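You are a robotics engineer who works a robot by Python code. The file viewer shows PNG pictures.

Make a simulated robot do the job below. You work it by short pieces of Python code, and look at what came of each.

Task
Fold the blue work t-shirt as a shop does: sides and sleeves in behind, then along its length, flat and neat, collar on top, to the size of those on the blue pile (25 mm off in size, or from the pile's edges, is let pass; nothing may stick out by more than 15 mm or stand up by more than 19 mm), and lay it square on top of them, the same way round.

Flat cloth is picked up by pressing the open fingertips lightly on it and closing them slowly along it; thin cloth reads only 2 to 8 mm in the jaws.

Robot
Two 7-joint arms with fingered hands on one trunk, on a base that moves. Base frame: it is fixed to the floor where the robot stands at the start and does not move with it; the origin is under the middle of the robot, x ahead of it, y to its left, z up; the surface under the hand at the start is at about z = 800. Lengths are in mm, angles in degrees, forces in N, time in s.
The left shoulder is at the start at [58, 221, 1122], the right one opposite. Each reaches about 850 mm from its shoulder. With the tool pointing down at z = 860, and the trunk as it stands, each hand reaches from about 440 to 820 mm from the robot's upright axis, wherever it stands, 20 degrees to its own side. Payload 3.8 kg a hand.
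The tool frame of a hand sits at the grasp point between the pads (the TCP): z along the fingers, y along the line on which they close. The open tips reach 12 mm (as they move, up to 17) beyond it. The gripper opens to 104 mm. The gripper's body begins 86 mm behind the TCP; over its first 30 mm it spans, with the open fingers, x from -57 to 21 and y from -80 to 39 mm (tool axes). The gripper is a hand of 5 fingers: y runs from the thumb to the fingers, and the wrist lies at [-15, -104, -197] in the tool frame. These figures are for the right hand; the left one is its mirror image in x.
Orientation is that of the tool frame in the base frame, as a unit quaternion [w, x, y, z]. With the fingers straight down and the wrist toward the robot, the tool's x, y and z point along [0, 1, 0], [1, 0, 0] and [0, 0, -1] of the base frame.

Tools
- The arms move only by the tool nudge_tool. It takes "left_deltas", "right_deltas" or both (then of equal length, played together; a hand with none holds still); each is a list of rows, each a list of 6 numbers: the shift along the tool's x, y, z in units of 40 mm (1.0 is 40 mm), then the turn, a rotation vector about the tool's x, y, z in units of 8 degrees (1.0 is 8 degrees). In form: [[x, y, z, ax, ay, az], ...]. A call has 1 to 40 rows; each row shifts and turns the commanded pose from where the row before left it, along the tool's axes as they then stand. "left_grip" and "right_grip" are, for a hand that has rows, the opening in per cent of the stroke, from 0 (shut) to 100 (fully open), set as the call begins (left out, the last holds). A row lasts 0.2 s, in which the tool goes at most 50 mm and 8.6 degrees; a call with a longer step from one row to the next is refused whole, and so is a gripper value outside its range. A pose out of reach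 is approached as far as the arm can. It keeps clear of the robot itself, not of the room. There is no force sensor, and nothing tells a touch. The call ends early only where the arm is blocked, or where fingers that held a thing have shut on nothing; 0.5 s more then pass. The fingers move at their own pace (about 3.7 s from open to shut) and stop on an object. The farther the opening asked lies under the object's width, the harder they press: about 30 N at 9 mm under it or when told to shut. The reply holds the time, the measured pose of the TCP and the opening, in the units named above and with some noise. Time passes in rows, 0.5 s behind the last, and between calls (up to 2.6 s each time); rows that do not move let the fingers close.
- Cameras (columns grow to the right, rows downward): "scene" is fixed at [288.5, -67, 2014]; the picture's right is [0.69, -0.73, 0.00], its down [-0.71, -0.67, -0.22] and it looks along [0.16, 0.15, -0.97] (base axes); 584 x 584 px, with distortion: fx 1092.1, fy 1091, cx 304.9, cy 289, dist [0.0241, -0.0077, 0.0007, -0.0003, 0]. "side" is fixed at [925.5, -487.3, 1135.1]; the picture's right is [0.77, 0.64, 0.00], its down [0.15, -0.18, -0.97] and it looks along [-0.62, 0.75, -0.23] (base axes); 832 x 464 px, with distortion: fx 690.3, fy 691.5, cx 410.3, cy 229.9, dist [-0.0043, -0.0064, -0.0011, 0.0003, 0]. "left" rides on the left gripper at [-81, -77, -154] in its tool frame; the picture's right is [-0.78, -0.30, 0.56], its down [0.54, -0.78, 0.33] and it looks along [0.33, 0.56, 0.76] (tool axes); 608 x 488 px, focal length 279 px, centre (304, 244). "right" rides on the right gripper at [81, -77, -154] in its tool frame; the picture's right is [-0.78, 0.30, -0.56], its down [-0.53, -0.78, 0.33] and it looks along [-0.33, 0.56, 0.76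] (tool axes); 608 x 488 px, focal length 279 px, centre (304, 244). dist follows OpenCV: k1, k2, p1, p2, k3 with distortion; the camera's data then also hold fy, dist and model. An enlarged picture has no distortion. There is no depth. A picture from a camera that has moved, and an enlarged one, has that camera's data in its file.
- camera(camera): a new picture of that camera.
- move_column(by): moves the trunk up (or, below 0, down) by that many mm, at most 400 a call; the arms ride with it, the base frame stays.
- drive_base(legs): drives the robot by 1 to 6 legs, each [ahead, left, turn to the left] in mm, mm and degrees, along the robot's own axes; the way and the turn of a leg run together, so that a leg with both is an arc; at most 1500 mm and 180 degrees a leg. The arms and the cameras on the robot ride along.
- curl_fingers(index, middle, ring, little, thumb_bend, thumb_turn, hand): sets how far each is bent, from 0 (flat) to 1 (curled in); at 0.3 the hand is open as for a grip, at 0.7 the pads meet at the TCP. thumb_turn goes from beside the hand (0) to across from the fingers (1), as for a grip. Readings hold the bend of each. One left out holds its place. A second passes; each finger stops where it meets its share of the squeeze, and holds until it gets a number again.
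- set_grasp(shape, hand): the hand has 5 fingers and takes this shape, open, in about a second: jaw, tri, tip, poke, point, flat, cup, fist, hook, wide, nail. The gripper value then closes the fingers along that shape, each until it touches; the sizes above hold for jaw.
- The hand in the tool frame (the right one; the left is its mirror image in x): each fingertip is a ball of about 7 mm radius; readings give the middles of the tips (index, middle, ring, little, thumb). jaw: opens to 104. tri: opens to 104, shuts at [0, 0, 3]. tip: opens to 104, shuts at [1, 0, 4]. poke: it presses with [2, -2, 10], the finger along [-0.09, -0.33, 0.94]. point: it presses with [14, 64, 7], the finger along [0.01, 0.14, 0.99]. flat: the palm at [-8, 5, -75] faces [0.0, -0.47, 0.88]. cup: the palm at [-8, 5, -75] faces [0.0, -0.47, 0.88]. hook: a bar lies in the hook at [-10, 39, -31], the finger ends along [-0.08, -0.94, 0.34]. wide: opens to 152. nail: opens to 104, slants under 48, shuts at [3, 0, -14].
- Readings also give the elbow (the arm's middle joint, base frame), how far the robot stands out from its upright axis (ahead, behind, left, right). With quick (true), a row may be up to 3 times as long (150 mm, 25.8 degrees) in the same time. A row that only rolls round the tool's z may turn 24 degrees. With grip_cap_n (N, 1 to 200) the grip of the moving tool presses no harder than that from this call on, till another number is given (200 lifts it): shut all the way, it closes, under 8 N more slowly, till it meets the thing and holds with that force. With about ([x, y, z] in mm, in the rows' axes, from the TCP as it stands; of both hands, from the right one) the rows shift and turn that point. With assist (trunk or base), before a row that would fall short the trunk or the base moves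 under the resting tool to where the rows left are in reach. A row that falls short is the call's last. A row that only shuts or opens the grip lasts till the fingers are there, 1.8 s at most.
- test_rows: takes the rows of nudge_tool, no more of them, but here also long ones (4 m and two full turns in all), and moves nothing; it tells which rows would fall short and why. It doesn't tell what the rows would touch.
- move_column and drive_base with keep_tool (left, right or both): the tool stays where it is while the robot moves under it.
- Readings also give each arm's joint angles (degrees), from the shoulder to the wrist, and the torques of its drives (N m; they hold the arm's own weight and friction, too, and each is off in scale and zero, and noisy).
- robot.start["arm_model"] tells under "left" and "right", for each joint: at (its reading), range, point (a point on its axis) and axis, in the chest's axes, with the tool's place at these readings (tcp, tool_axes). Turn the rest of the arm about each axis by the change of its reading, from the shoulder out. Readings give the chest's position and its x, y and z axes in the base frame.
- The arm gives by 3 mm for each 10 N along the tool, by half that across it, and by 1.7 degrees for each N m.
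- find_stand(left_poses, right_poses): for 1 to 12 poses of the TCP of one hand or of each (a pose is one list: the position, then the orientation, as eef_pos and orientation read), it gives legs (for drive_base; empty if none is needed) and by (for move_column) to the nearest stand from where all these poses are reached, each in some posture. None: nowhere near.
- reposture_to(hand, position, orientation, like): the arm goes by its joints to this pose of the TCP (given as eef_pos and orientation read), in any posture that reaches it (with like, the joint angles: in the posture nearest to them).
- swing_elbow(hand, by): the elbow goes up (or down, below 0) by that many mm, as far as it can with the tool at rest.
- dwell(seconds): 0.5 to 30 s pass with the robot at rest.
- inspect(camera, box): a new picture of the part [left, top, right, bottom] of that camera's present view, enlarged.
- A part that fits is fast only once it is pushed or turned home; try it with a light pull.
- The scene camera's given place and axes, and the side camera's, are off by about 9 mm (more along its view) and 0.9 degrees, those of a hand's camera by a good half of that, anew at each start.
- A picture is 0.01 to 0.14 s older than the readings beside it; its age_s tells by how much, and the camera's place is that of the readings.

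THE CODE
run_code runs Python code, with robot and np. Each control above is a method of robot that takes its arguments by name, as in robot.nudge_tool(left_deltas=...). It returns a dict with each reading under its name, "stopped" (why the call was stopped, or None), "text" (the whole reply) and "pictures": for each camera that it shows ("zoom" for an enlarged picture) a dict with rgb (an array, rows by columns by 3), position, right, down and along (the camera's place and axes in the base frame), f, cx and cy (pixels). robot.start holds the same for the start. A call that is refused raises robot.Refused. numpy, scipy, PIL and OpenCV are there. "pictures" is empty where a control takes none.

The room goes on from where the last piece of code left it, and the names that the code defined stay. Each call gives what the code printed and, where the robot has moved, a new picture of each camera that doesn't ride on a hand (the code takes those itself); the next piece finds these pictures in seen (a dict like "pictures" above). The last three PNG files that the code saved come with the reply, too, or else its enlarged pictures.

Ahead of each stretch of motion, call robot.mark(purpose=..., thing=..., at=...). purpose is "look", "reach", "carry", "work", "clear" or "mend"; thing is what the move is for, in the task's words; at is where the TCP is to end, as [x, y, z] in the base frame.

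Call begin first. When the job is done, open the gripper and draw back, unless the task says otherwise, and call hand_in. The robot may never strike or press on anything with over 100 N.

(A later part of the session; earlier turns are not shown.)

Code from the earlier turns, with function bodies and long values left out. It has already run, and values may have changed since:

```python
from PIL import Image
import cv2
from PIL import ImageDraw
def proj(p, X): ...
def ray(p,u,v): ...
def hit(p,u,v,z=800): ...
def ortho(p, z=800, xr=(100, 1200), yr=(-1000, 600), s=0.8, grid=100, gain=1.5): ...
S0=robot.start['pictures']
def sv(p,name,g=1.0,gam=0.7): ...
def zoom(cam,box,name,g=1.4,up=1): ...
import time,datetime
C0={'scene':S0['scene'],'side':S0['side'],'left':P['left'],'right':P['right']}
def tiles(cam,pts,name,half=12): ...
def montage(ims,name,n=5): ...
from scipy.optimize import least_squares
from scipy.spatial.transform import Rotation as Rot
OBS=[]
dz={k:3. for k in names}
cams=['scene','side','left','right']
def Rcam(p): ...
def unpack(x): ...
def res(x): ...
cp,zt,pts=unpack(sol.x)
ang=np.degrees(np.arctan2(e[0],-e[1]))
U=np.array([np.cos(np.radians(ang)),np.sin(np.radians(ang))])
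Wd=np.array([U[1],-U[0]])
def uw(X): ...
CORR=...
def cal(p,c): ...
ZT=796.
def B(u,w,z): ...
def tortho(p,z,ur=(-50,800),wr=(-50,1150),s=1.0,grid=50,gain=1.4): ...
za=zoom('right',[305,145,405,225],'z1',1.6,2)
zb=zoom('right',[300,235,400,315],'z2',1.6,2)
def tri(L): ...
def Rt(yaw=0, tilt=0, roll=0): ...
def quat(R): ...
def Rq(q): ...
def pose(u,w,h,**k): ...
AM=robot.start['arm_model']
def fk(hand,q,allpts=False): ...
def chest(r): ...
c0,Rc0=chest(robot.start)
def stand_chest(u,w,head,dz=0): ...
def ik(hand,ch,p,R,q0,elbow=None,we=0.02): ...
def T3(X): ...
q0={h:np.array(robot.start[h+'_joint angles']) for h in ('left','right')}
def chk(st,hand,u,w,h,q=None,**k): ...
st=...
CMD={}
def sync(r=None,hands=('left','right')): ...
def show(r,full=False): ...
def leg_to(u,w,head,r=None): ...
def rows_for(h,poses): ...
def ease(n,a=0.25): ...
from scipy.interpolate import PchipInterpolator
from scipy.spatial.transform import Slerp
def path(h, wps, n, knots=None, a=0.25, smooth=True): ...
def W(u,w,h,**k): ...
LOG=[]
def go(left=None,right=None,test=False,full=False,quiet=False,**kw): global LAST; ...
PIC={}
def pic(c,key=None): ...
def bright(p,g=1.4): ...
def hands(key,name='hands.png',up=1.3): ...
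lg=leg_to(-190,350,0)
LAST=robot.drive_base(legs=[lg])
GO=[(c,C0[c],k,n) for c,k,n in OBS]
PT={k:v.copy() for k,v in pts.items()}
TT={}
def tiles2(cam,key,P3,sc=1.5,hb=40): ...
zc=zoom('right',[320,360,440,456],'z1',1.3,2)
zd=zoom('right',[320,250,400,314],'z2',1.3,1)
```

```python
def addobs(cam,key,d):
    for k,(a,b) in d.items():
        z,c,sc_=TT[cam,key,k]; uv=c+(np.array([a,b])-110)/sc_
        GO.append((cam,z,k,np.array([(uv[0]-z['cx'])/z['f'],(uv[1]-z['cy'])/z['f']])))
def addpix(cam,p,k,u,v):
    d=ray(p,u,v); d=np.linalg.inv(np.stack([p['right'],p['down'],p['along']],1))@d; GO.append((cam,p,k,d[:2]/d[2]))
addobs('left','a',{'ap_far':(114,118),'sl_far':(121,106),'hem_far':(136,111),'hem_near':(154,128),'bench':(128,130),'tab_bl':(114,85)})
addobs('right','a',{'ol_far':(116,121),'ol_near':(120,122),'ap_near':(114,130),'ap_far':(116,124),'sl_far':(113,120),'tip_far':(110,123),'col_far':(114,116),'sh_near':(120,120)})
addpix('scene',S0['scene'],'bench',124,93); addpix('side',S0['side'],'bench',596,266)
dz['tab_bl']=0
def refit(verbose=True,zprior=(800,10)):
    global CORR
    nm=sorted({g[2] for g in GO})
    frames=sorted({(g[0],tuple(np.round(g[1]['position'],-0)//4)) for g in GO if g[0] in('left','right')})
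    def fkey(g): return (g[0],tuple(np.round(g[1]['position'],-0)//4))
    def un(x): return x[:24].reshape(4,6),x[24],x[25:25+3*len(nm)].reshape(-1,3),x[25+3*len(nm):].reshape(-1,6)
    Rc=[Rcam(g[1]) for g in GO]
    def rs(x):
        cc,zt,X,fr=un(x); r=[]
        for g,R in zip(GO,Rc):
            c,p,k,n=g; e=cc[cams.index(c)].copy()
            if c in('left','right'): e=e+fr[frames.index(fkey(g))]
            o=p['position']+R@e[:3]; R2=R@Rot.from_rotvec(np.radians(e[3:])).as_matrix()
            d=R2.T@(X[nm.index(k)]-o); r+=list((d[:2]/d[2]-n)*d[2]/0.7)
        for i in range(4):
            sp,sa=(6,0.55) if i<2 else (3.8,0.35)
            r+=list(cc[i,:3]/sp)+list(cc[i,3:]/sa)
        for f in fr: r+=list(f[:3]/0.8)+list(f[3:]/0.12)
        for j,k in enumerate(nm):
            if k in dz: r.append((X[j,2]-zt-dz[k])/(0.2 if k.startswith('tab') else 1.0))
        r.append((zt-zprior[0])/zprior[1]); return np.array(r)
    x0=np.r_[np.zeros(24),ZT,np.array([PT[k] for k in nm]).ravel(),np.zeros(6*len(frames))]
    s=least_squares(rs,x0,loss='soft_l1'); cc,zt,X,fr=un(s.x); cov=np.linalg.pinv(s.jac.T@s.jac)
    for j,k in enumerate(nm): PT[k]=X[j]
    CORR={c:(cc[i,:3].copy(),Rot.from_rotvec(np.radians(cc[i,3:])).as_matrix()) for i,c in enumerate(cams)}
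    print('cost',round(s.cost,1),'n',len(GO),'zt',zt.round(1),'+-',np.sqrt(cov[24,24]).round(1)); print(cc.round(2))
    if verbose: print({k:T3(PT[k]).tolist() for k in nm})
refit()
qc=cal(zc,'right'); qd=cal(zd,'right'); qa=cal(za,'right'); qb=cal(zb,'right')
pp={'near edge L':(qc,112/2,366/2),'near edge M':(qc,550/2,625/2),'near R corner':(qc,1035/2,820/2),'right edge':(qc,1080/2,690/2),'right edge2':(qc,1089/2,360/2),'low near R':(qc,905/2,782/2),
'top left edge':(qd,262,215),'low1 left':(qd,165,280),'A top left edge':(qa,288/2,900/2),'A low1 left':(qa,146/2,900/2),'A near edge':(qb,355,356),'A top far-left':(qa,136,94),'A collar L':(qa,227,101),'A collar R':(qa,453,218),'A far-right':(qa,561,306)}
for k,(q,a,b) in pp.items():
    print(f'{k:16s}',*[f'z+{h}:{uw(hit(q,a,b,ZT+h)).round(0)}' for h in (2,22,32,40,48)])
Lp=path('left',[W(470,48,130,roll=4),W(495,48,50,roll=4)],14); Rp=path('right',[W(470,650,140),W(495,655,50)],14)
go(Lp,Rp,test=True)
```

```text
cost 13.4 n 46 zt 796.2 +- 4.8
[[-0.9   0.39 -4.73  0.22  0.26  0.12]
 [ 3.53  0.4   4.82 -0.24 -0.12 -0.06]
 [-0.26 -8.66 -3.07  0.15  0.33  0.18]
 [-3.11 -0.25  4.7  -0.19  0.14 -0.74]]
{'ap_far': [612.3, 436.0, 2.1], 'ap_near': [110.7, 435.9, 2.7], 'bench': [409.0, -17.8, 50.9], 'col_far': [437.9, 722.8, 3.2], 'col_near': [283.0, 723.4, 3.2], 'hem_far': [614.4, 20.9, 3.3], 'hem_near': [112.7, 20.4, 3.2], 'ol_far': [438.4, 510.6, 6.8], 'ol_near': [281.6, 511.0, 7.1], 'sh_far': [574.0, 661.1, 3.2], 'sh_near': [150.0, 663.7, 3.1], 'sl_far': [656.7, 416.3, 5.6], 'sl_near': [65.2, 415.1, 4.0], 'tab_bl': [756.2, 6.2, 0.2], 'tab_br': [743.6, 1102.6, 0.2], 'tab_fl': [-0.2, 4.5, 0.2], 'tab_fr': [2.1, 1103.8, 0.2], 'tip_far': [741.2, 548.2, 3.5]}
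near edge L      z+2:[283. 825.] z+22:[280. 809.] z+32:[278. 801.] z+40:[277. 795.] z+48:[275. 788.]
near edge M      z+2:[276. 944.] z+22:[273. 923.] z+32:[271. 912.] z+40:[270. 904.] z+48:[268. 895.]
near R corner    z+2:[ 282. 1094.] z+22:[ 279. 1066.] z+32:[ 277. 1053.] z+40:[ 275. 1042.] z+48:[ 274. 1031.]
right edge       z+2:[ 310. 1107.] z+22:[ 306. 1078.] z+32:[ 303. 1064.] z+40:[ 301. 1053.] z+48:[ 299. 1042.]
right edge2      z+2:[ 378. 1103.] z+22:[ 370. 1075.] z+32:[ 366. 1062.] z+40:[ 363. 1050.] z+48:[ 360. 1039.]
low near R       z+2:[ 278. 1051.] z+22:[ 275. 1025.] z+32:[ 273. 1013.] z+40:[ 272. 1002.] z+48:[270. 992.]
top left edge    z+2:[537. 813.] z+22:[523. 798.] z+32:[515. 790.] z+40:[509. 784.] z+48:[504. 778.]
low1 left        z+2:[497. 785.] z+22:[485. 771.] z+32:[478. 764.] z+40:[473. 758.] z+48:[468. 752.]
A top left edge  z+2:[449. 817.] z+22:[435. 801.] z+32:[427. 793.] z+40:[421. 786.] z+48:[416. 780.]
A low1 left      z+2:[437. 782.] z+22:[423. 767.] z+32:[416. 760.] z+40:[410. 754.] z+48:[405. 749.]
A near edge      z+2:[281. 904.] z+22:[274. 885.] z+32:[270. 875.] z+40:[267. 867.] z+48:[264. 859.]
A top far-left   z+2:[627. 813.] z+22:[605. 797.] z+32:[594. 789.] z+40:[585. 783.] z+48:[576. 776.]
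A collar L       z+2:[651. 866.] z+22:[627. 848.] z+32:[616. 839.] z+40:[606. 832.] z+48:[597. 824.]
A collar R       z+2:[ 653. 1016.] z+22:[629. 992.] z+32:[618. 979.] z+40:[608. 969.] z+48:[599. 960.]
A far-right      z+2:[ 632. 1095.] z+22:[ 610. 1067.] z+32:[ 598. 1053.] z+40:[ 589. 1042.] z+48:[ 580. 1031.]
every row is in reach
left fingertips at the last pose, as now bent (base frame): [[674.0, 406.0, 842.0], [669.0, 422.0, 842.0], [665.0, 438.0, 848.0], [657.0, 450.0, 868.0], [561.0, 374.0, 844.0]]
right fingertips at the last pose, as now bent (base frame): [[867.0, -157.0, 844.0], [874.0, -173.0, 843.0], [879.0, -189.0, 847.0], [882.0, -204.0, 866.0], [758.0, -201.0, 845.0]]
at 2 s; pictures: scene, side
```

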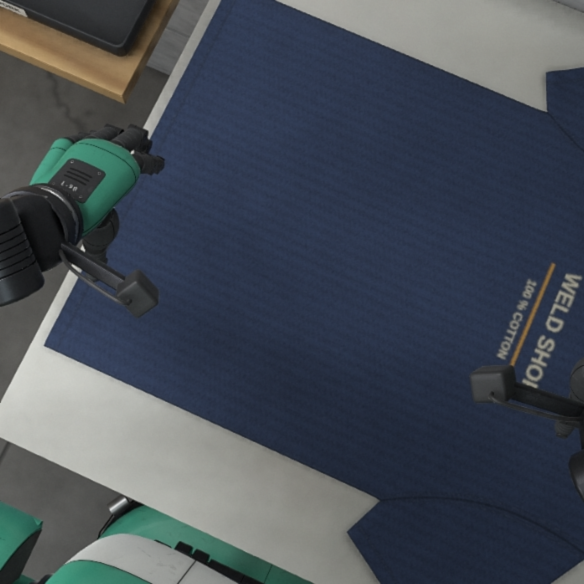

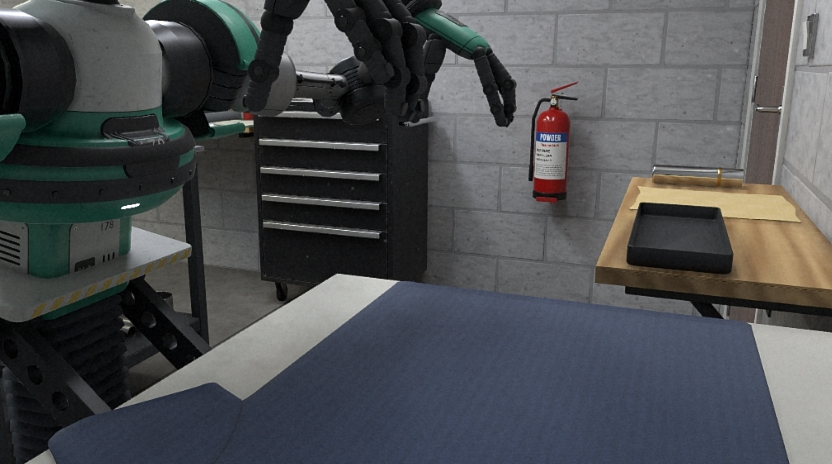

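```python
robot.mark(purpose='reach',thing='blue work t-shirt, far fold line at hem and shoulder',at=[float(v) for v in B(500,657,ZT+14)])
Lp=path('left',[W(470,56,130,roll=4),W(500,50,45,roll=4)],15); Rp=path('right',[W(470,648,140,roll=-4),W(500,657,45,roll=-4)],15)
t0=time.time(); go(Lp,Rp,left_grip=66,right_grip=66,full=True); print(time.time()-t0)
hands('b')
```

```text
t 5.8 stopped None base [-190.8  349.9] 0.1 chest z 1128.5
left [498.8  48.8  44.3] w=69.0 elbow [ 80. -42. 210.] err [-1.2 -1.2 -0.7] rot [ 0.3 -0.2  0. ]
   q [66.1, 39.7, -48.2, 71.9, 43.4, -65.2, 21.5] tq [16.45, 3.81, 6.81, 4.09, -0.33, 0.69, -0.06] 
   tips [[-6.0, 41.0, 4.1], [11.5, 42.5, 4.1], [27.0, 41.4, 0.2], [42.3, 44.1, -12.6], [0.2, -42.2, 2.6]] bend [0.43, 0.43, 0.44, 0.44, 0.44, 0.99]
right [499.4 656.5  46.1] w=68.6 elbow [ 85. 764. 267.] err [-0.6 -0.5  1.1] rot [ 0.1 -0.2  0. ]
   q [82.2, 47.0, -76.2, 72.0, -122.6, 55.7, -150.4] tq [15.86, 1.43, 8.49, 1.25, -0.34, -0.38, 0.0] 
   tips [[5.9, 41.3, 4.4], [-10.5, 42.0, 4.0], [-27.2, 41.3, -0.4], [-41.4, 43.0, -13.2], [-0.3, -41.7, 3.4]] bend [0.44, 0.43, 0.43, 0.44, 0.44, 0.99]
1.423527717590332
at 6 s; pictures: scene, side, hands.png
```

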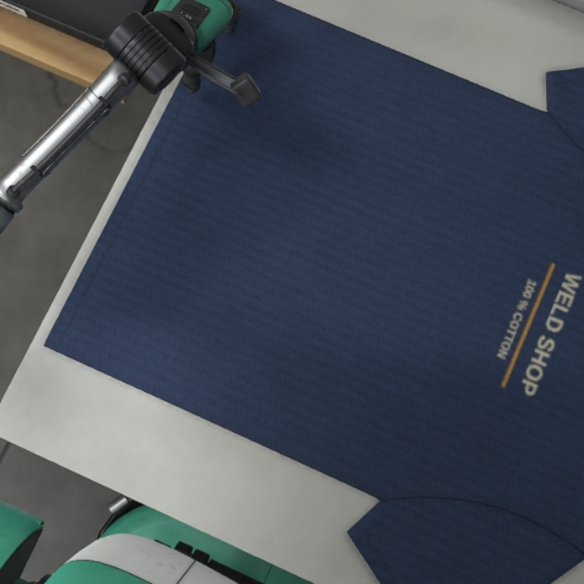

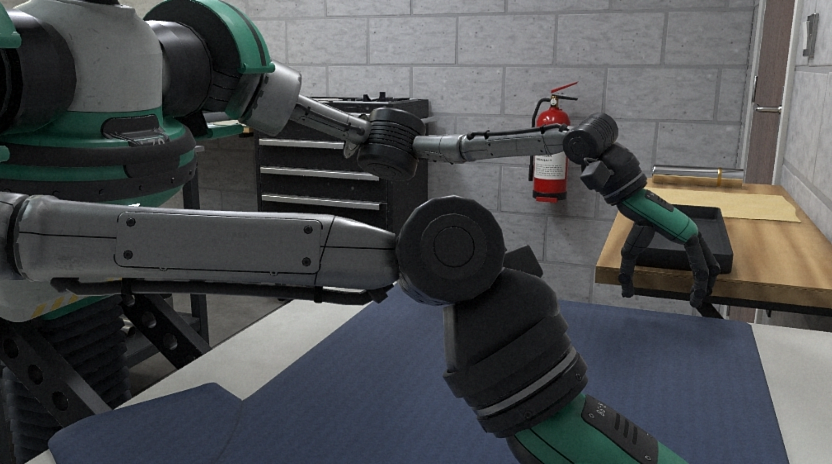

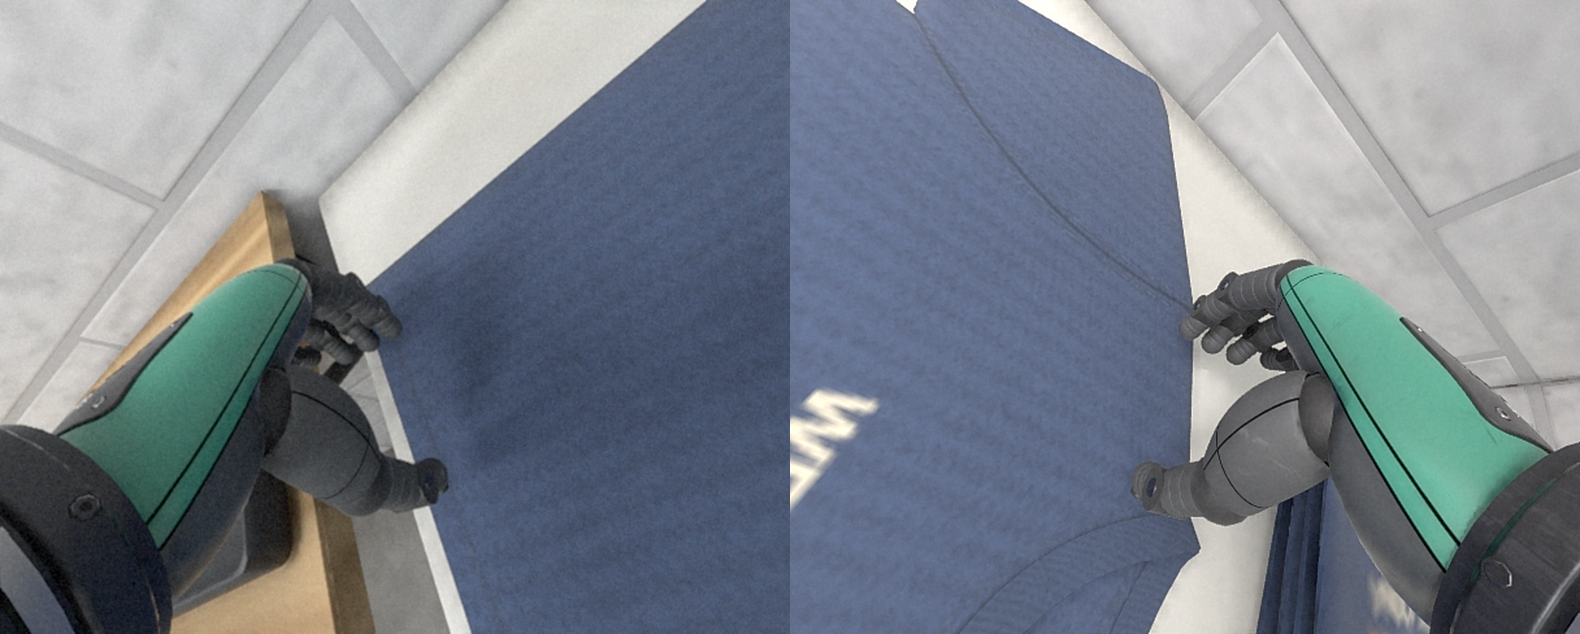

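```python
ims=tiles2('left','b',{k:PT[k] for k in ['tab_bl','bench_b','hem_far','sl_far','ap_far']},sc=1.0)+tiles2('right','b',{k:PT[k] for k in ['ap_far','sl_far','tip_far','col_far','sh_far','ol_far']},sc=1.0)
# fingertips as seen by own camera
for h in ('left','right'):
    p=np.array(LAST[h+'_eef_pos']); R=Rq(LAST[h+'_orientation']); tp=np.array(LAST[h+'_fingertips'])
    ims+=tiles2(h,'b',{'idx':p+R@tp[0],'mid':p+R@tp[1],'thumb':p+R@tp[4]},sc=0.7)
montage(ims,'m1.png')
print([ (T3(PT[k])) for k in ['bench_b']])
```

```text
[array([745., -21.,  52.])]
at 6 s; pictures: m1.png
```

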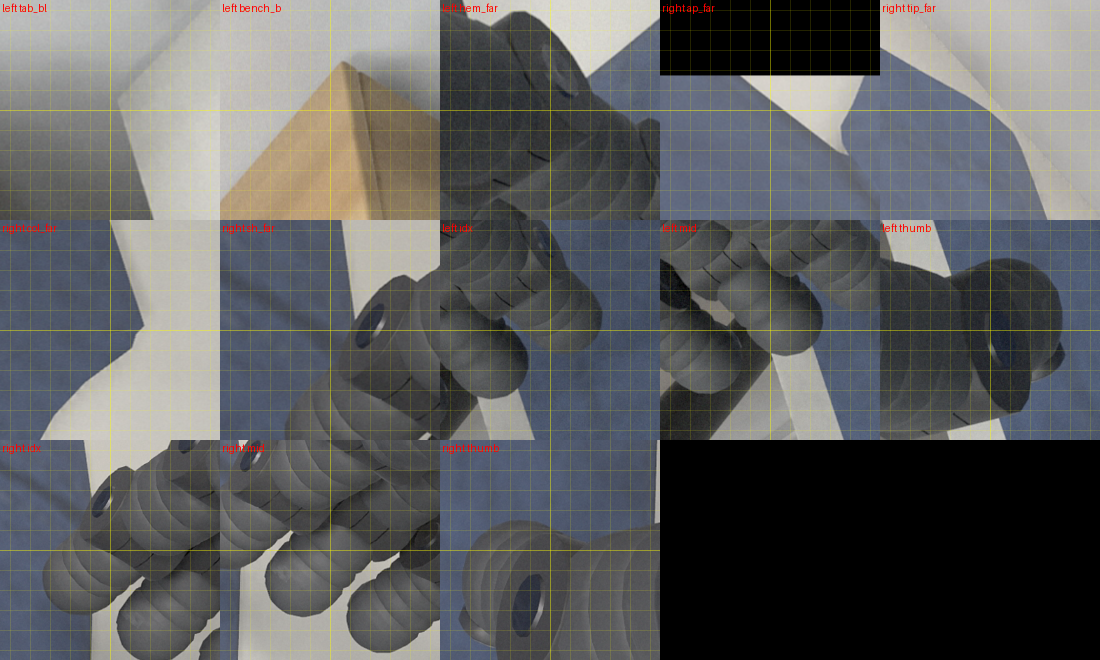

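```python
addobs('left','b',{'tab_bl':(118,102)})
addobs('right','b',{'ap_far':(189,156),'tip_far':(130,127),'col_far':(145,105)})
FIX={}
for h,d in (('left',{'idx':(125,95),'mid':(125,98)}),('right',{'idx':(80,136),'mid':(83,138)})):
    p=np.array(LAST[h+'_eef_pos']); R=Rq(LAST[h+'_orientation']); tp=np.array(LAST[h+'_fingertips'])
    for j,k in enumerate(d):
        TT[h,'b',h+k]=TT[h,'b',k]; addobs(h,'b',{h+k:d[k]}); FIX[h+k]=p+R@tp[j]; PT[h+k]=FIX[h+k].copy()
def refit(verbose=True,zprior=(800,10)):
    global CORR
    nm=sorted({g[2] for g in GO})
    def fkey(g): return (g[0],tuple(np.round(g[1]['position'],-0)//4))
    frames=sorted({fkey(g) for g in GO if g[0] in('left','right')})
    def un(x): return x[:24].reshape(4,6),x[24],x[25:25+3*len(nm)].reshape(-1,3),x[25+3*len(nm):].reshape(-1,6)
    Rc=[Rcam(g[1]) for g in GO]
    def rs(x):
        cc,zt,X,fr=un(x); r=[]
        for g,R in zip(GO,Rc):
            c,p,k,n=g; e=cc[cams.index(c)].copy()
            if c in('left','right') and k not in FIX: e=e+fr[frames.index(fkey(g))]
            o=p['position']+R@e[:3]; R2=R@Rot.from_rotvec(np.radians(e[3:])).as_matrix()
            d=R2.T@(X[nm.index(k)]-o); r+=list((d[:2]/d[2]-n)*d[2]/0.7)
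        for i in range(4):
            sp,sa=(6,0.55) if i<2 else (3.5,0.35)
            r+=list(cc[i,:3]/sp)+list(cc[i,3:]/sa)
        for f in fr: r+=list(f[:3]/1.5)+list(f[3:]/0.2)
        for j,k in enumerate(nm):
            if k in dz: r.append((X[j,2]-zt-dz[k])/(0.2 if k.startswith('tab') else 1.0))
            if k in FIX: r+=list((X[j]-FIX[k])/0.7)
        r.append((zt-zprior[0])/zprior[1]); return np.array(r)
    x0=np.r_[np.zeros(24),ZT,np.array([PT[k] for k in nm]).ravel(),np.zeros(6*len(frames))]
    s=least_squares(rs,x0); cc,zt,X,fr=un(s.x); cov=np.linalg.pinv(s.jac.T@s.jac)
    for j,k in enumerate(nm): PT[k]=X[j]
    CORR={c:(cc[i,:3].copy(),Rot.from_rotvec(np.radians(cc[i,3:])).as_matrix()) for i,c in enumerate(cams)}
    print('cost',round(s.cost,1),'n',len(GO),'zt',zt.round(1),'+-',np.sqrt(cov[24,24]).round(1)); print(cc.round(2)); print(fr.round(1))
    if verbose: print({k:T3(PT[k]).tolist() for k in nm})
refit()
```

```text
cost 26.6 n 54 zt 798.3 +- 2.4
[[ -4.18   1.71 -11.88   0.39   0.48  -0.09]
 [  3.93  -0.77   2.14  -0.21  -0.09  -0.15]
 [ -2.96  -6.28  -3.76   0.28   0.3   -0.16]
 [  0.71  -4.06   2.27  -0.02   0.23  -0.8 ]]
[[-0.  -1.2 -0.4  0.   0.1 -0.1]
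 [-0.1 -1.6  0.1  0.1  0.1  0. ]
 [-0.6 -0.6 -0.3  0.1 -0.1 -0. ]
 [-0.1  0.5  0.4 -0.1  0.  -0.1]
 [-0.5  0.9 -0.  -0.1 -0.  -0.1]
 [-2.5  0.2  0.   0.  -0.2 -0. ]]
{'ap_far': [618.2, 436.7, 3.7], 'ap_near': [112.8, 437.8, 4.7], 'bench': [410.6, -19.0, 52.7], 'col_far': [442.8, 726.1, 5.6], 'col_near': [287.1, 727.1, 5.3], 'hem_far': [616.8, 19.2, 5.2], 'hem_near': [114.0, 20.7, 5.1], 'leftidx': [540.1, 54.7, 39.7], 'leftmid': [541.4, 37.1, 40.7], 'ol_far': [442.8, 512.1, 8.8], 'ol_near': [285.0, 512.9, 9.1], 'rightidx': [540.5, 650.7, 40.9], 'rightmid': [541.1, 667.4, 42.6], 'sh_far': [580.0, 663.6, 5.3], 'sh_near': [152.8, 667.0, 5.2], 'sl_far': [663.0, 416.7, 6.8], 'sl_near': [67.1, 417.0, 5.9], 'tab_bl': [759.3, 4.1, 2.3], 'tab_br': [753.3, 1109.4, 2.3], 'tab_fl': [1.5, 5.6, 2.3], 'tab_fr': [4.8, 1112.0, 2.3], 'tip_far': [748.0, 549.3, 5.7]}
at 6 s; pictures: none, as the robot has not moved
```

```python
def jac(h,r):
    c,Rc=chest(r); p,R,ps,ax=fk(h,r[h+'_joint angles'],True)
    return np.array([Rc@np.cross(ax[i],p-ps[i]) for i in range(7)])/1000   # 7x3
def dF(h,r,r0):
    J=jac(h,r); dt=np.array(r[h+'_joint torques'])-np.array(r0[h+'_joint torques'])
    wgt=np.array([1/0.5,1/0.4,1/0.3,1/0.2,1/0.06,1/0.06,1/0.04])
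    F=np.linalg.lstsq(J*wgt[:,None],-dt*wgt,rcond=None)[0]
    jz=J[:,2]*wgt; fz=-(jz@(dt*wgt))/(jz@jz)
    return np.array([F[:2]@U,F[:2]@Wd,F[2],fz]).round(1)
def rep(r,r0):
    for h in ('left','right'):
        tp=np.array(r[h+'_fingertips'])
        print(f"  {h:5s} cmd h {T3(CMD[h][0])[2]} pos {T3(np.array(r[h+'_eef_pos']))} w {r[h+'_gripper_width']} F {dF(h,r,r0)} tq {r[h+'_joint torques']} tipz {tp[[0,1,2,4],2]} tipy {tp[[0,1,2,4],1]}")
UF=503
r0=go(path('left',[W(UF,50,24,roll=3)],4),path('right',[W(UF,657,23,roll=-3)],4),quiet=True); rep(r0,r0)
for hl,hr in ((21,20),(19,18)):
    r=go([W(UF,50,hl,roll=3)],[W(UF,657,hr,roll=-3)],quiet=True); print(hl); rep(r,r0)
hands('c')
```

```text
left  cmd h 24.0 pos [501.5  48.7  23.4] w 69.0 F [ 0.  0.  0. -0.] tq [16.11, 4.02, 6.76, 4.33, -0.33, 0.74, -0.05] tipz [4.1 4.1 0.2 2.6] tipy [ 41.   42.5  41.4 -42.2]
  right cmd h 23.0 pos [502.3 656.6  24.4] w 68.6 F [ 0.  0.  0. -0.] tq [16.23, 1.95, 8.11, 1.7, -0.35, -0.5, 0.03] tipz [ 4.4  4.  -0.4  3.4] tipy [ 41.3  42.   41.3 -41.7]
21
  left  cmd h 21.0 pos [501.6  48.5  20.7] w 69.0 F [ 0.1 -0.2  0.2  0.2] tq [16.12, 3.31, 6.73, 4.33, -0.3, 0.71, -0.05] tipz [4.1 4.1 0.2 2.6] tipy [ 41.   42.5  41.4 -42.2]
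  right cmd h 20.0 pos [502.6 656.4  21.9] w 68.6 F [-0.2  0.2  0.6  0.3] tq [15.36, 1.77, 8.16, 1.84, -0.32, -0.5, 0.03] tipz [ 4.4  4.  -0.4  3.4] tipy [ 41.3  42.   41.3 -41.7]
19
  left  cmd h 19.0 pos [501.6  49.1  18.7] w 69.0 F [ 0.1 -0.1  0.8  0.8] tq [15.67, 3.92, 6.4, 4.22, -0.28, 0.66, -0.05] tipz [4.1 4.1 0.2 2.6] tipy [ 41.   42.5  41.4 -42.2]
  right cmd h 18.0 pos [502.2 656.1  19.2] w 68.6 F [-0.9 -0.   1.4  0.5] tq [15.82, 1.58, 8.0, 1.09, -0.29, -0.53, -0.01] tipz [ 4.4  4.  -0.4  3.4] tipy [ 41.3  42.   41.3 -41.7]
at 8 s; pictures: scene, side, hands.png
```

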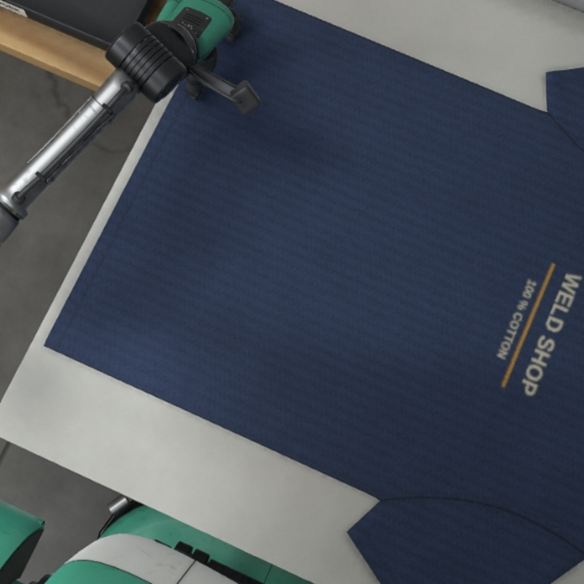

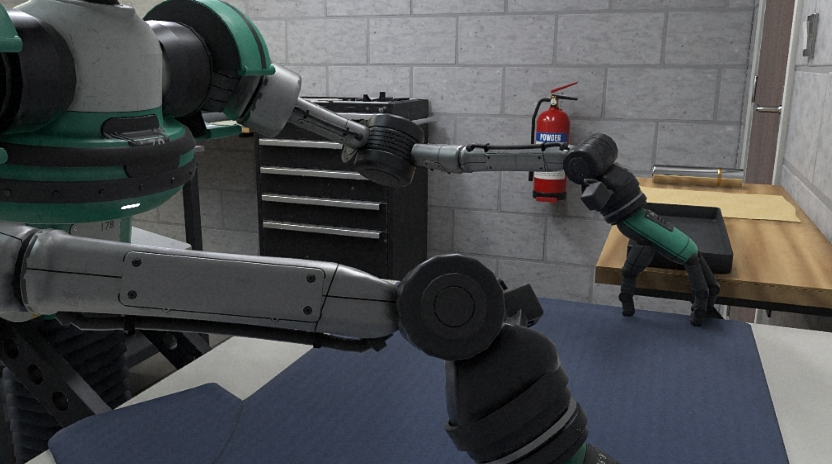

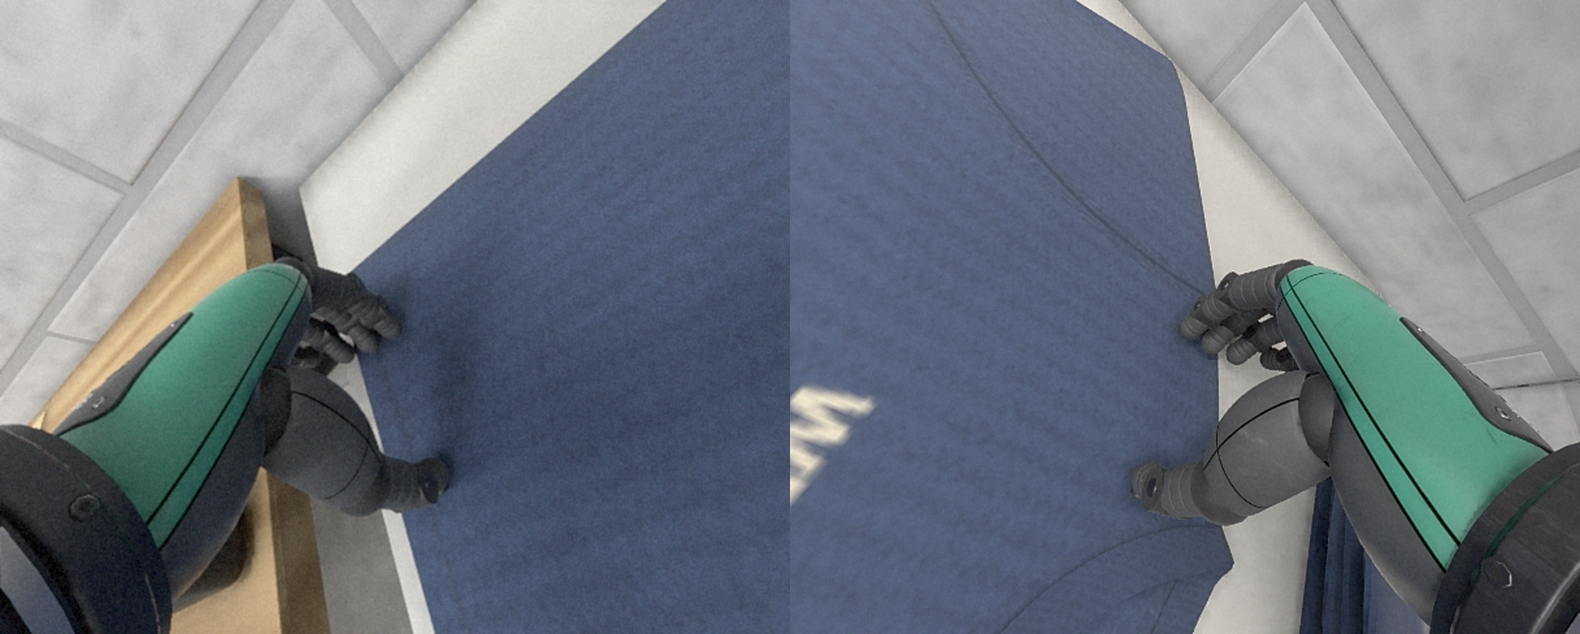

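```python
H={'left':19.,'right':18.}; WP={'left':50,'right':652}; RO={'left':3,'right':-3}; done={'left':False,'right':False}
for i in range(6):
    a={}
    for h in H:
        if not done[h]:
            H[h]-=1.5 if i else 2; a[h]=[W(UF,WP[h],H[h],roll=RO[h],tilt=0.8)]
    if not a: break
    r=go(quiet=True,**a); print(i); rep(r,r0)
    for h in a:
        if dF(h,r,r0)[3]>2.5: done[h]=True
def tipzoom(name='z1.png',box=(250,200,400,420)):
    ims=[]
    for h in ('left','right'):
        b=list(box) if h=='left' else [608-box[2],box[1],608-box[0],box[3]]
        z=robot.inspect(camera=h,box=b)['pictures']['zoom']; ims.append(bright(z,1.6).resize((790,634),Image.LANCZOS))
    montage(ims,name,2)
tipzoom()
zoom('side',[600,270,740,348],'z2')
```

```text
0
  left  cmd h 17.0 pos [501.8  49.2  18.1] w 67.1 F [ 0.3 -0.1  2.2  2.4] tq [15.65, 3.03, 6.08, 3.53, -0.2, 0.47, -0.12] tipz [3.  4.1 0.2 2.6] tipy [ 41.3  42.5  41.4 -42.2]
  right cmd h 16.0 pos [502.2 651.5  18.7] w 68.7 F [-1.3  0.4  3.2  1.8] tq [14.79, 1.02, 7.32, 1.23, -0.21, -0.45, 0.01] tipz [ 4.4  4.  -0.4  3.4] tipy [ 41.3  42.   41.3 -41.7]
1
  left  cmd h 15.5 pos [501.9  49.2  17.8] w 67.1 F [-1.6  0.1  5.1  3.5] tq [13.67, 2.96, 5.4, 3.08, -0.31, 0.51, -0.12] tipz [3.  4.1 0.2 2.6] tipy [ 41.3  42.5  41.4 -42.2]
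  right cmd h 14.5 pos [502.2 651.5  18.4] w 68.7 F [-1.8  0.5  5.2  3.2] tq [13.14, 1.14, 6.61, 1.42, -0.22, -0.37, 0.0] tipz [ 4.4  4.  -0.4  3.4] tipy [ 41.3  42.   41.3 -41.7]
at 10 s; pictures: scene, side, z1.png, z2.png
```

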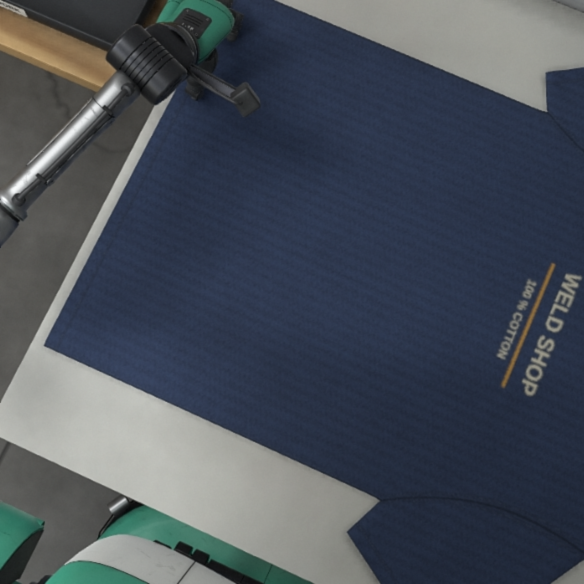

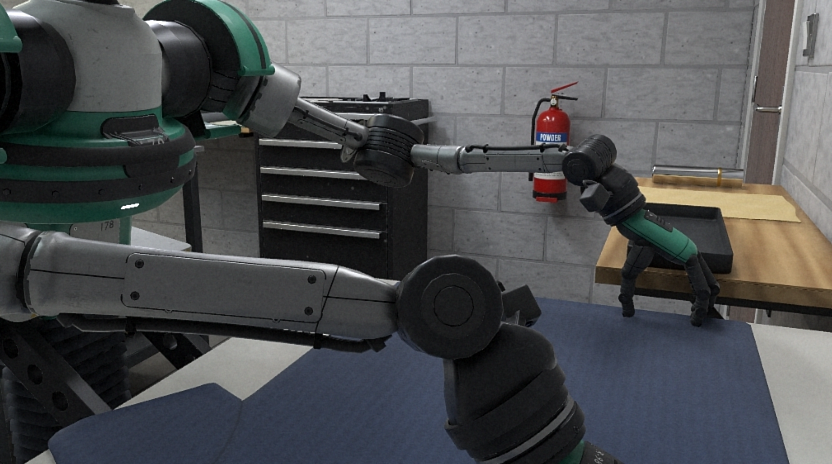

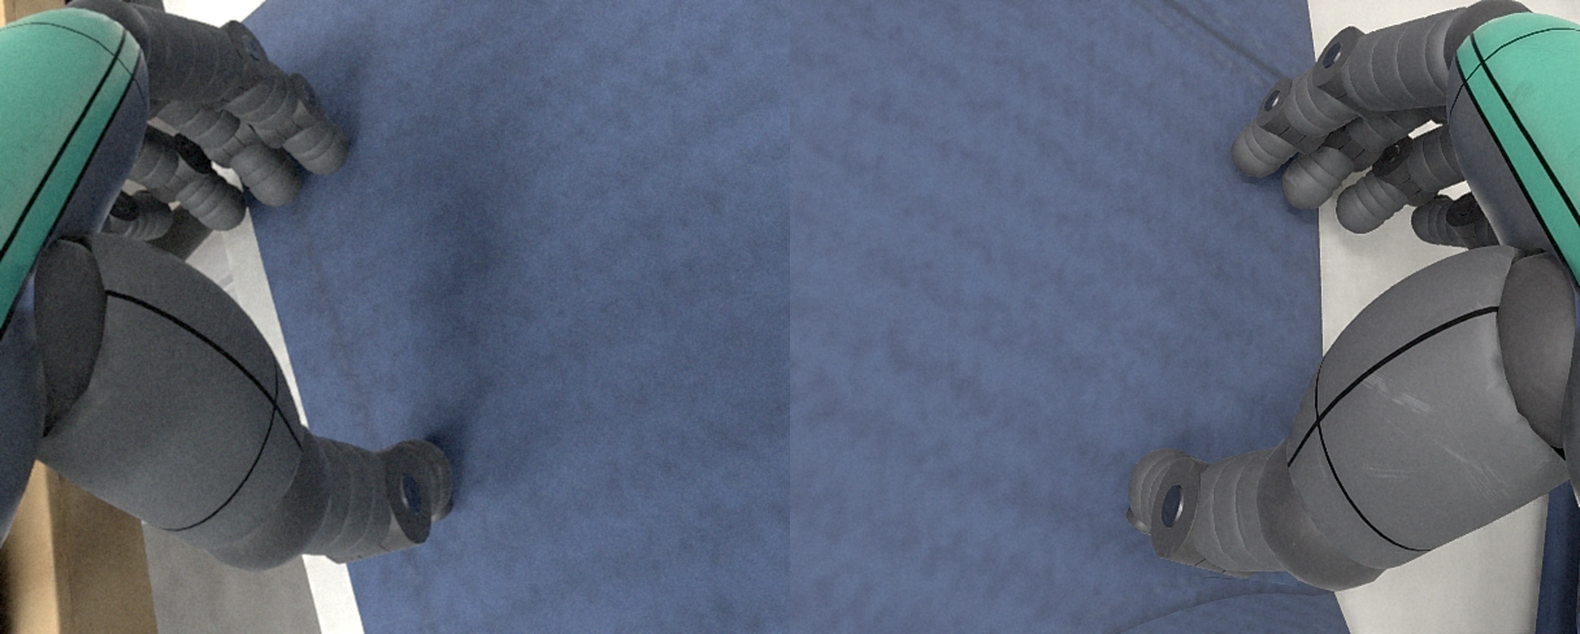

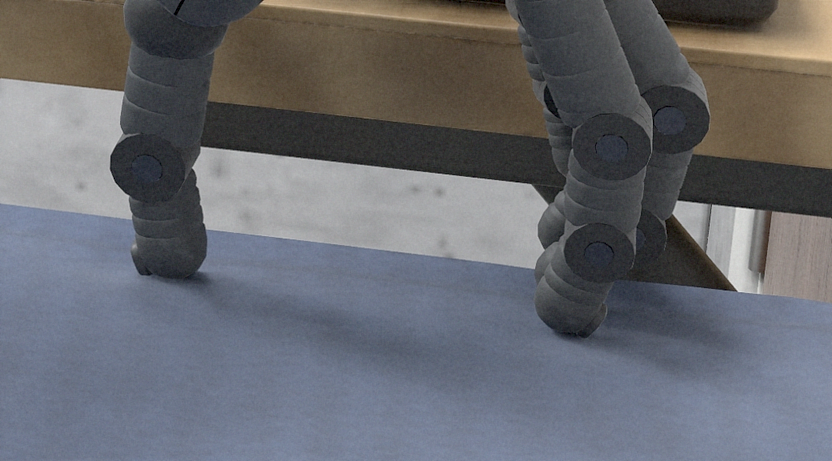

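```python
def line(h,wp,n):
    p0,R0=CMD[h]; p1,R1=wp; s=np.arange(1,n+1)/n
    return list(zip(p0+(p1-p0)*s[:,None],Slerp([0,1],Rot.from_matrix([R0,R1]))(s).as_matrix()))
robot.mark(purpose='reach',thing='blue work t-shirt, far fold line',at=[float(v) for v in B(UF-30,652,ZT+17)])
t0=time.time()
a={h:line(h,W(UF-16,WP[h],H[h]+0.3,roll=RO[h],tilt=0.8),7) for h in H}
r=go(quiet=True,left_grip=33,right_grip=33,**a); rep(r,r0); print(time.time()-t0)
tipzoom(box=(250,180,440,420)); zoom('side',[600,270,740,348],'z2')
```

```text
left  cmd h 15.8 pos [485.6  49.1  17.2] w 19.3 F [0.6 0.3 3.7 4.4] tq [13.82, 3.46, 6.01, 3.02, -0.16, 0.24, -0.16] tipz [ 2.9  3.4 -0.4  1. ] tipy [ 12.   15.3  11.5 -11.5]
  right cmd h 14.8 pos [486.2 651.   17.9] w 20.3 F [-0.  -0.4  3.6  3.7] tq [12.52, 2.72, 7.01, 1.54, -0.3, -0.15, -0.01] tipz [3.  2.5 0.1 1.3] tipy [ 14.   15.4  12.8 -11.8]
13.002935886383057
at 12 s; pictures: scene, side, z1.png, z2.png
```

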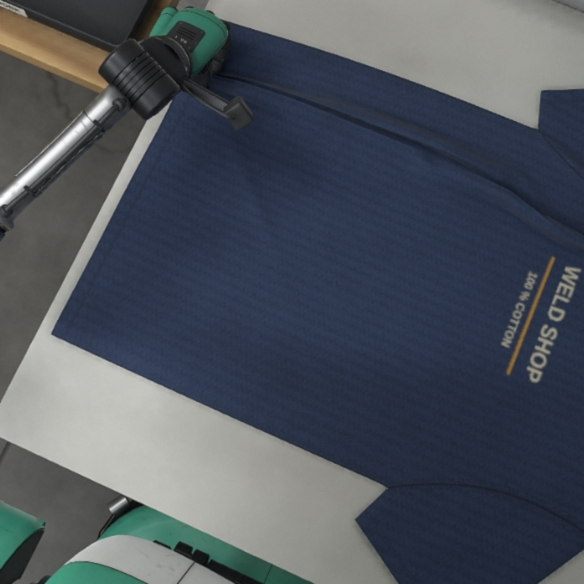

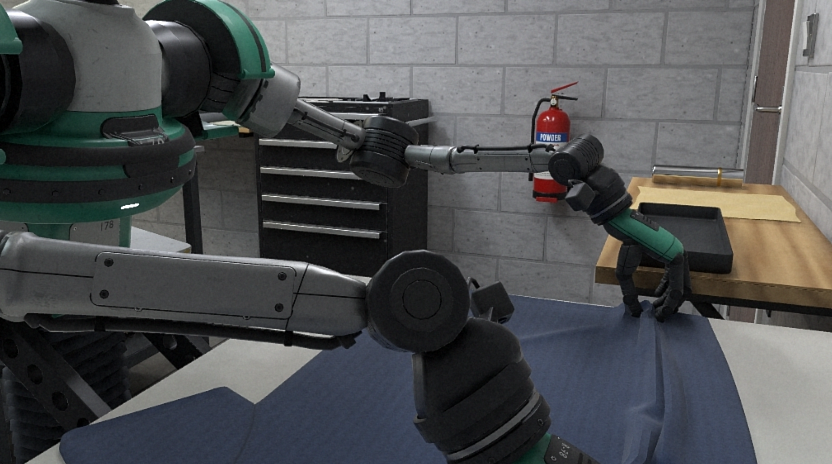

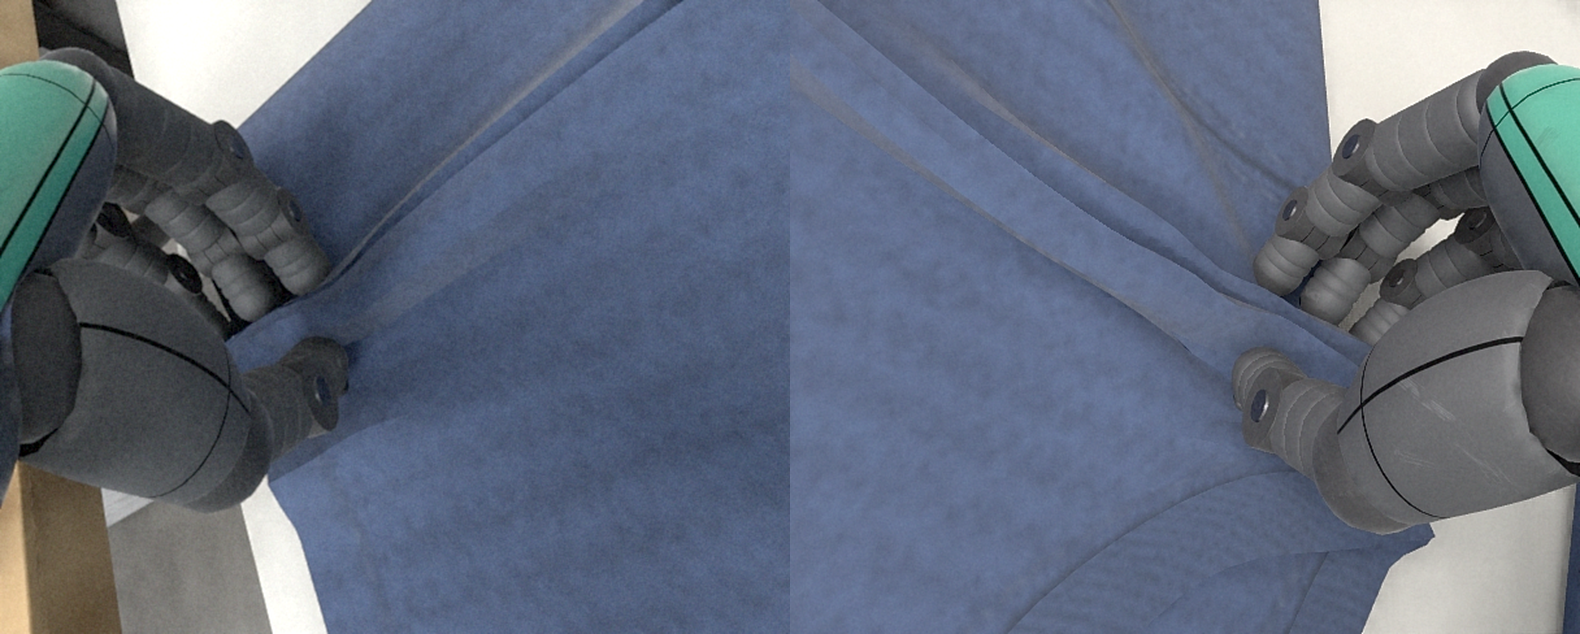

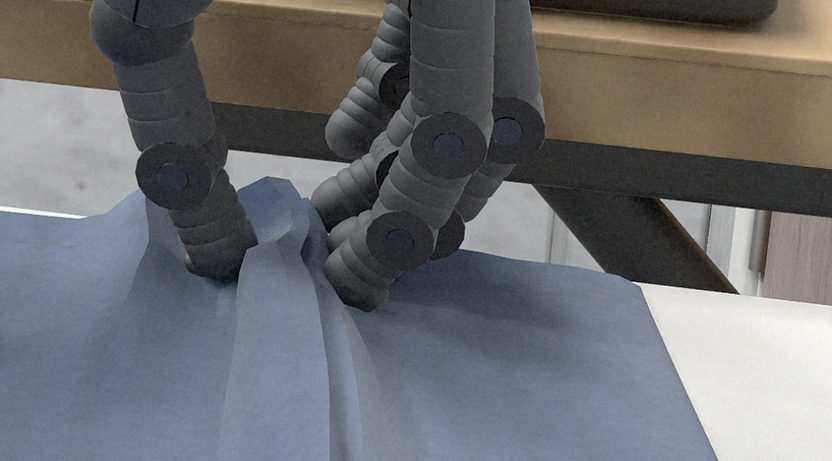

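```python
t0=time.time()
a={h:line(h,W(UF-18,WP[h],H[h]+1.0,roll=RO[h],tilt=0.8),5) for h in H}
r=go(quiet=True,left_grip=0,right_grip=0,**a); rep(r,r0); print(time.time()-t0)
print(r['left_bend'],r['right_bend'])
tipzoom(box=(250,180,440,420)); zoom('side',[600,270,740,348],'z2')
```

```text
left  cmd h 16.5 pos [483.5  49.1  18.3] w 2.9 F [0.8 0.3 4.7 5.6] tq [12.31, 4.22, 5.33, 3.15, -0.16, 0.11, -0.07] tipz [4.9 4.1 0.2 0.8] tipy [ 9.4  7.6  3.8 -6.3]
  right cmd h 15.5 pos [484.1 652.5  19.1] w 4.9 F [-1.   0.3  5.1  4. ] tq [12.48, 1.64, 6.74, 1.25, -0.13, -0.25, 0.02] tipz [4.1 5.6 1.2 1.1] tipy [ 9.7 10.   4.7 -7.3]
9.840897798538208
[0.68, 0.7, 0.71, 0.71, 0.68, 1.0] [0.68, 0.67, 0.7, 0.71, 0.67, 1.0]
at 14 s; pictures: scene, side, z1.png, z2.png
```

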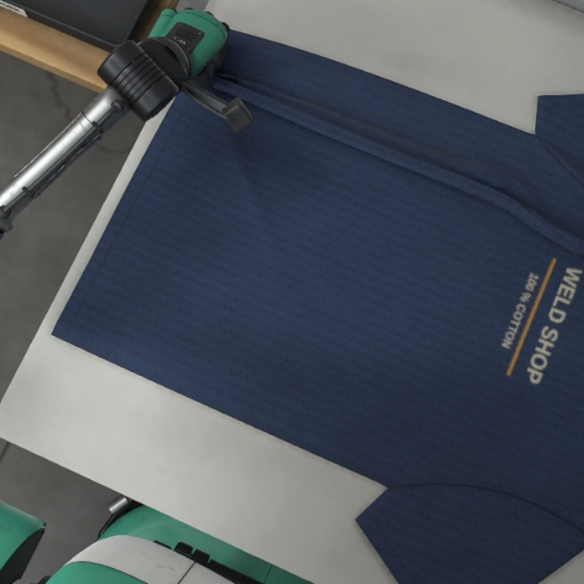

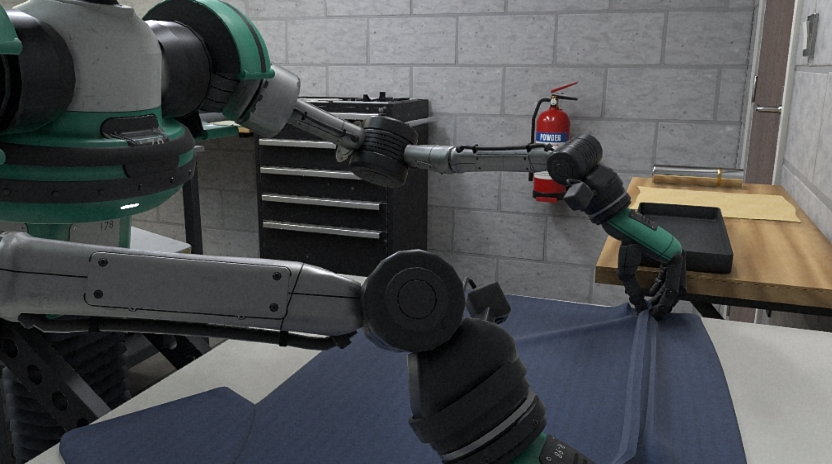

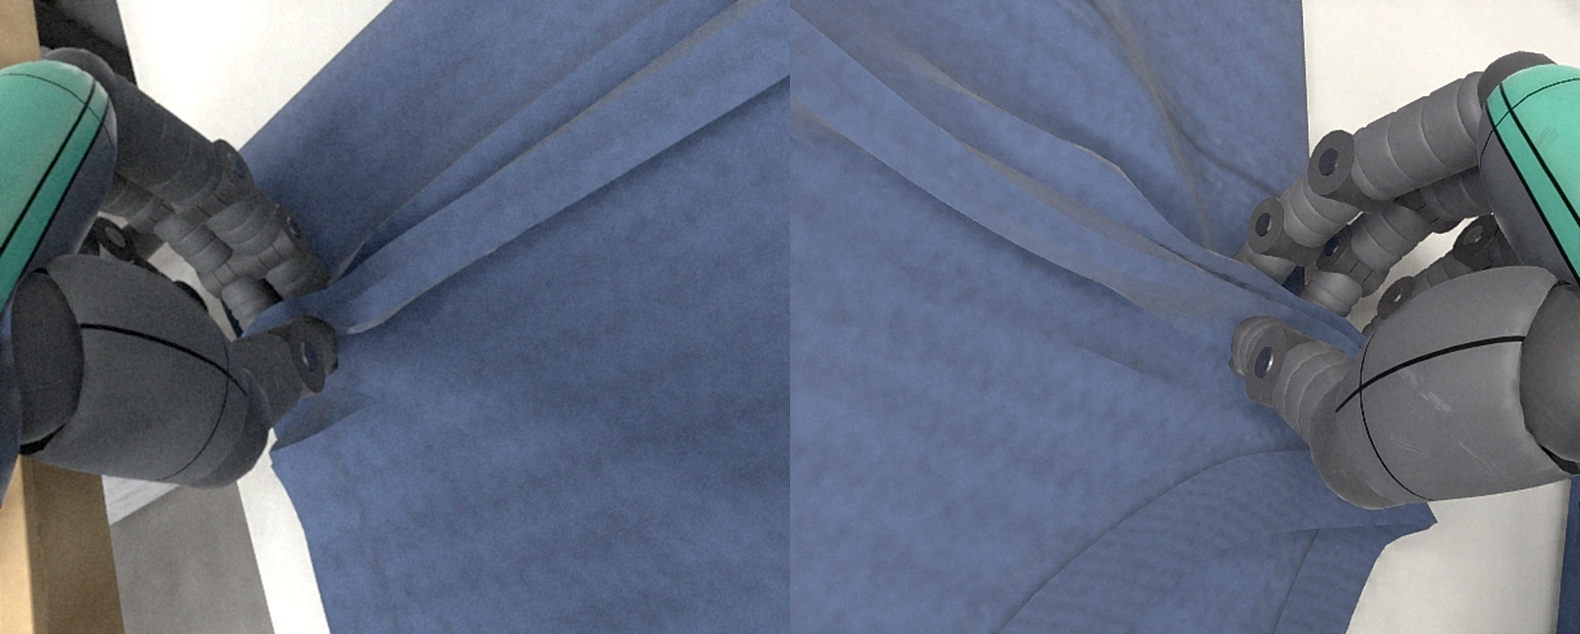

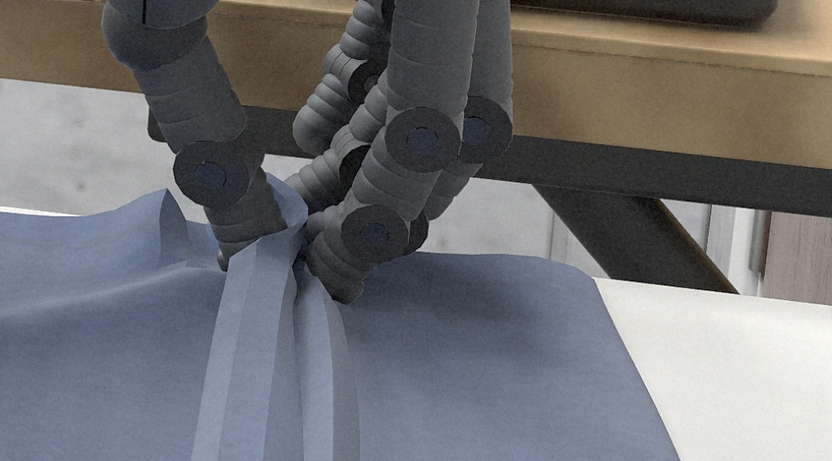

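```python
SN={'shut':seen}
robot.mark(purpose='work',thing='blue work t-shirt, far side and sleeve',at=[float(v) for v in B(400,655,ZT+115)])
t0=time.time()
r=go(path('left',[W(410,48,110,roll=3)],7),path('right',[W(410,654,110,roll=-3)],7)); print(time.time()-t0)
hands('d')
s1=pic('scene','d'); pic('side','d')
montage([tortho(cal(SN['shut']['scene'],'scene'),ZT+6,ur=(0,760),wr=(-50,750)),tortho(cal(s1,'scene'),ZT+6,ur=(0,760),wr=(-50,750))],'o.png',2)
zoom('side',[480,190,780,360],'z2',up=1.5)
```

```text
t 15.8 stopped None base [-190.8  349.9] 0.1 chest z 1129.5
left [409.   47.2 109.1] w=0.0 elbow [  20. -105.  230.] err [-1.  -0.8 -0.9] rot [-0.1 -0.1 -0.1]
right [409.1 653.  111.7] w=2.1 elbow [ 19. 823. 297.] err [-0.9 -1.   1.7] rot [-0.1  0.1 -0.1]
14.112136363983154
at 16 s; pictures: scene, side, hands.png, o.png, z2.png
```

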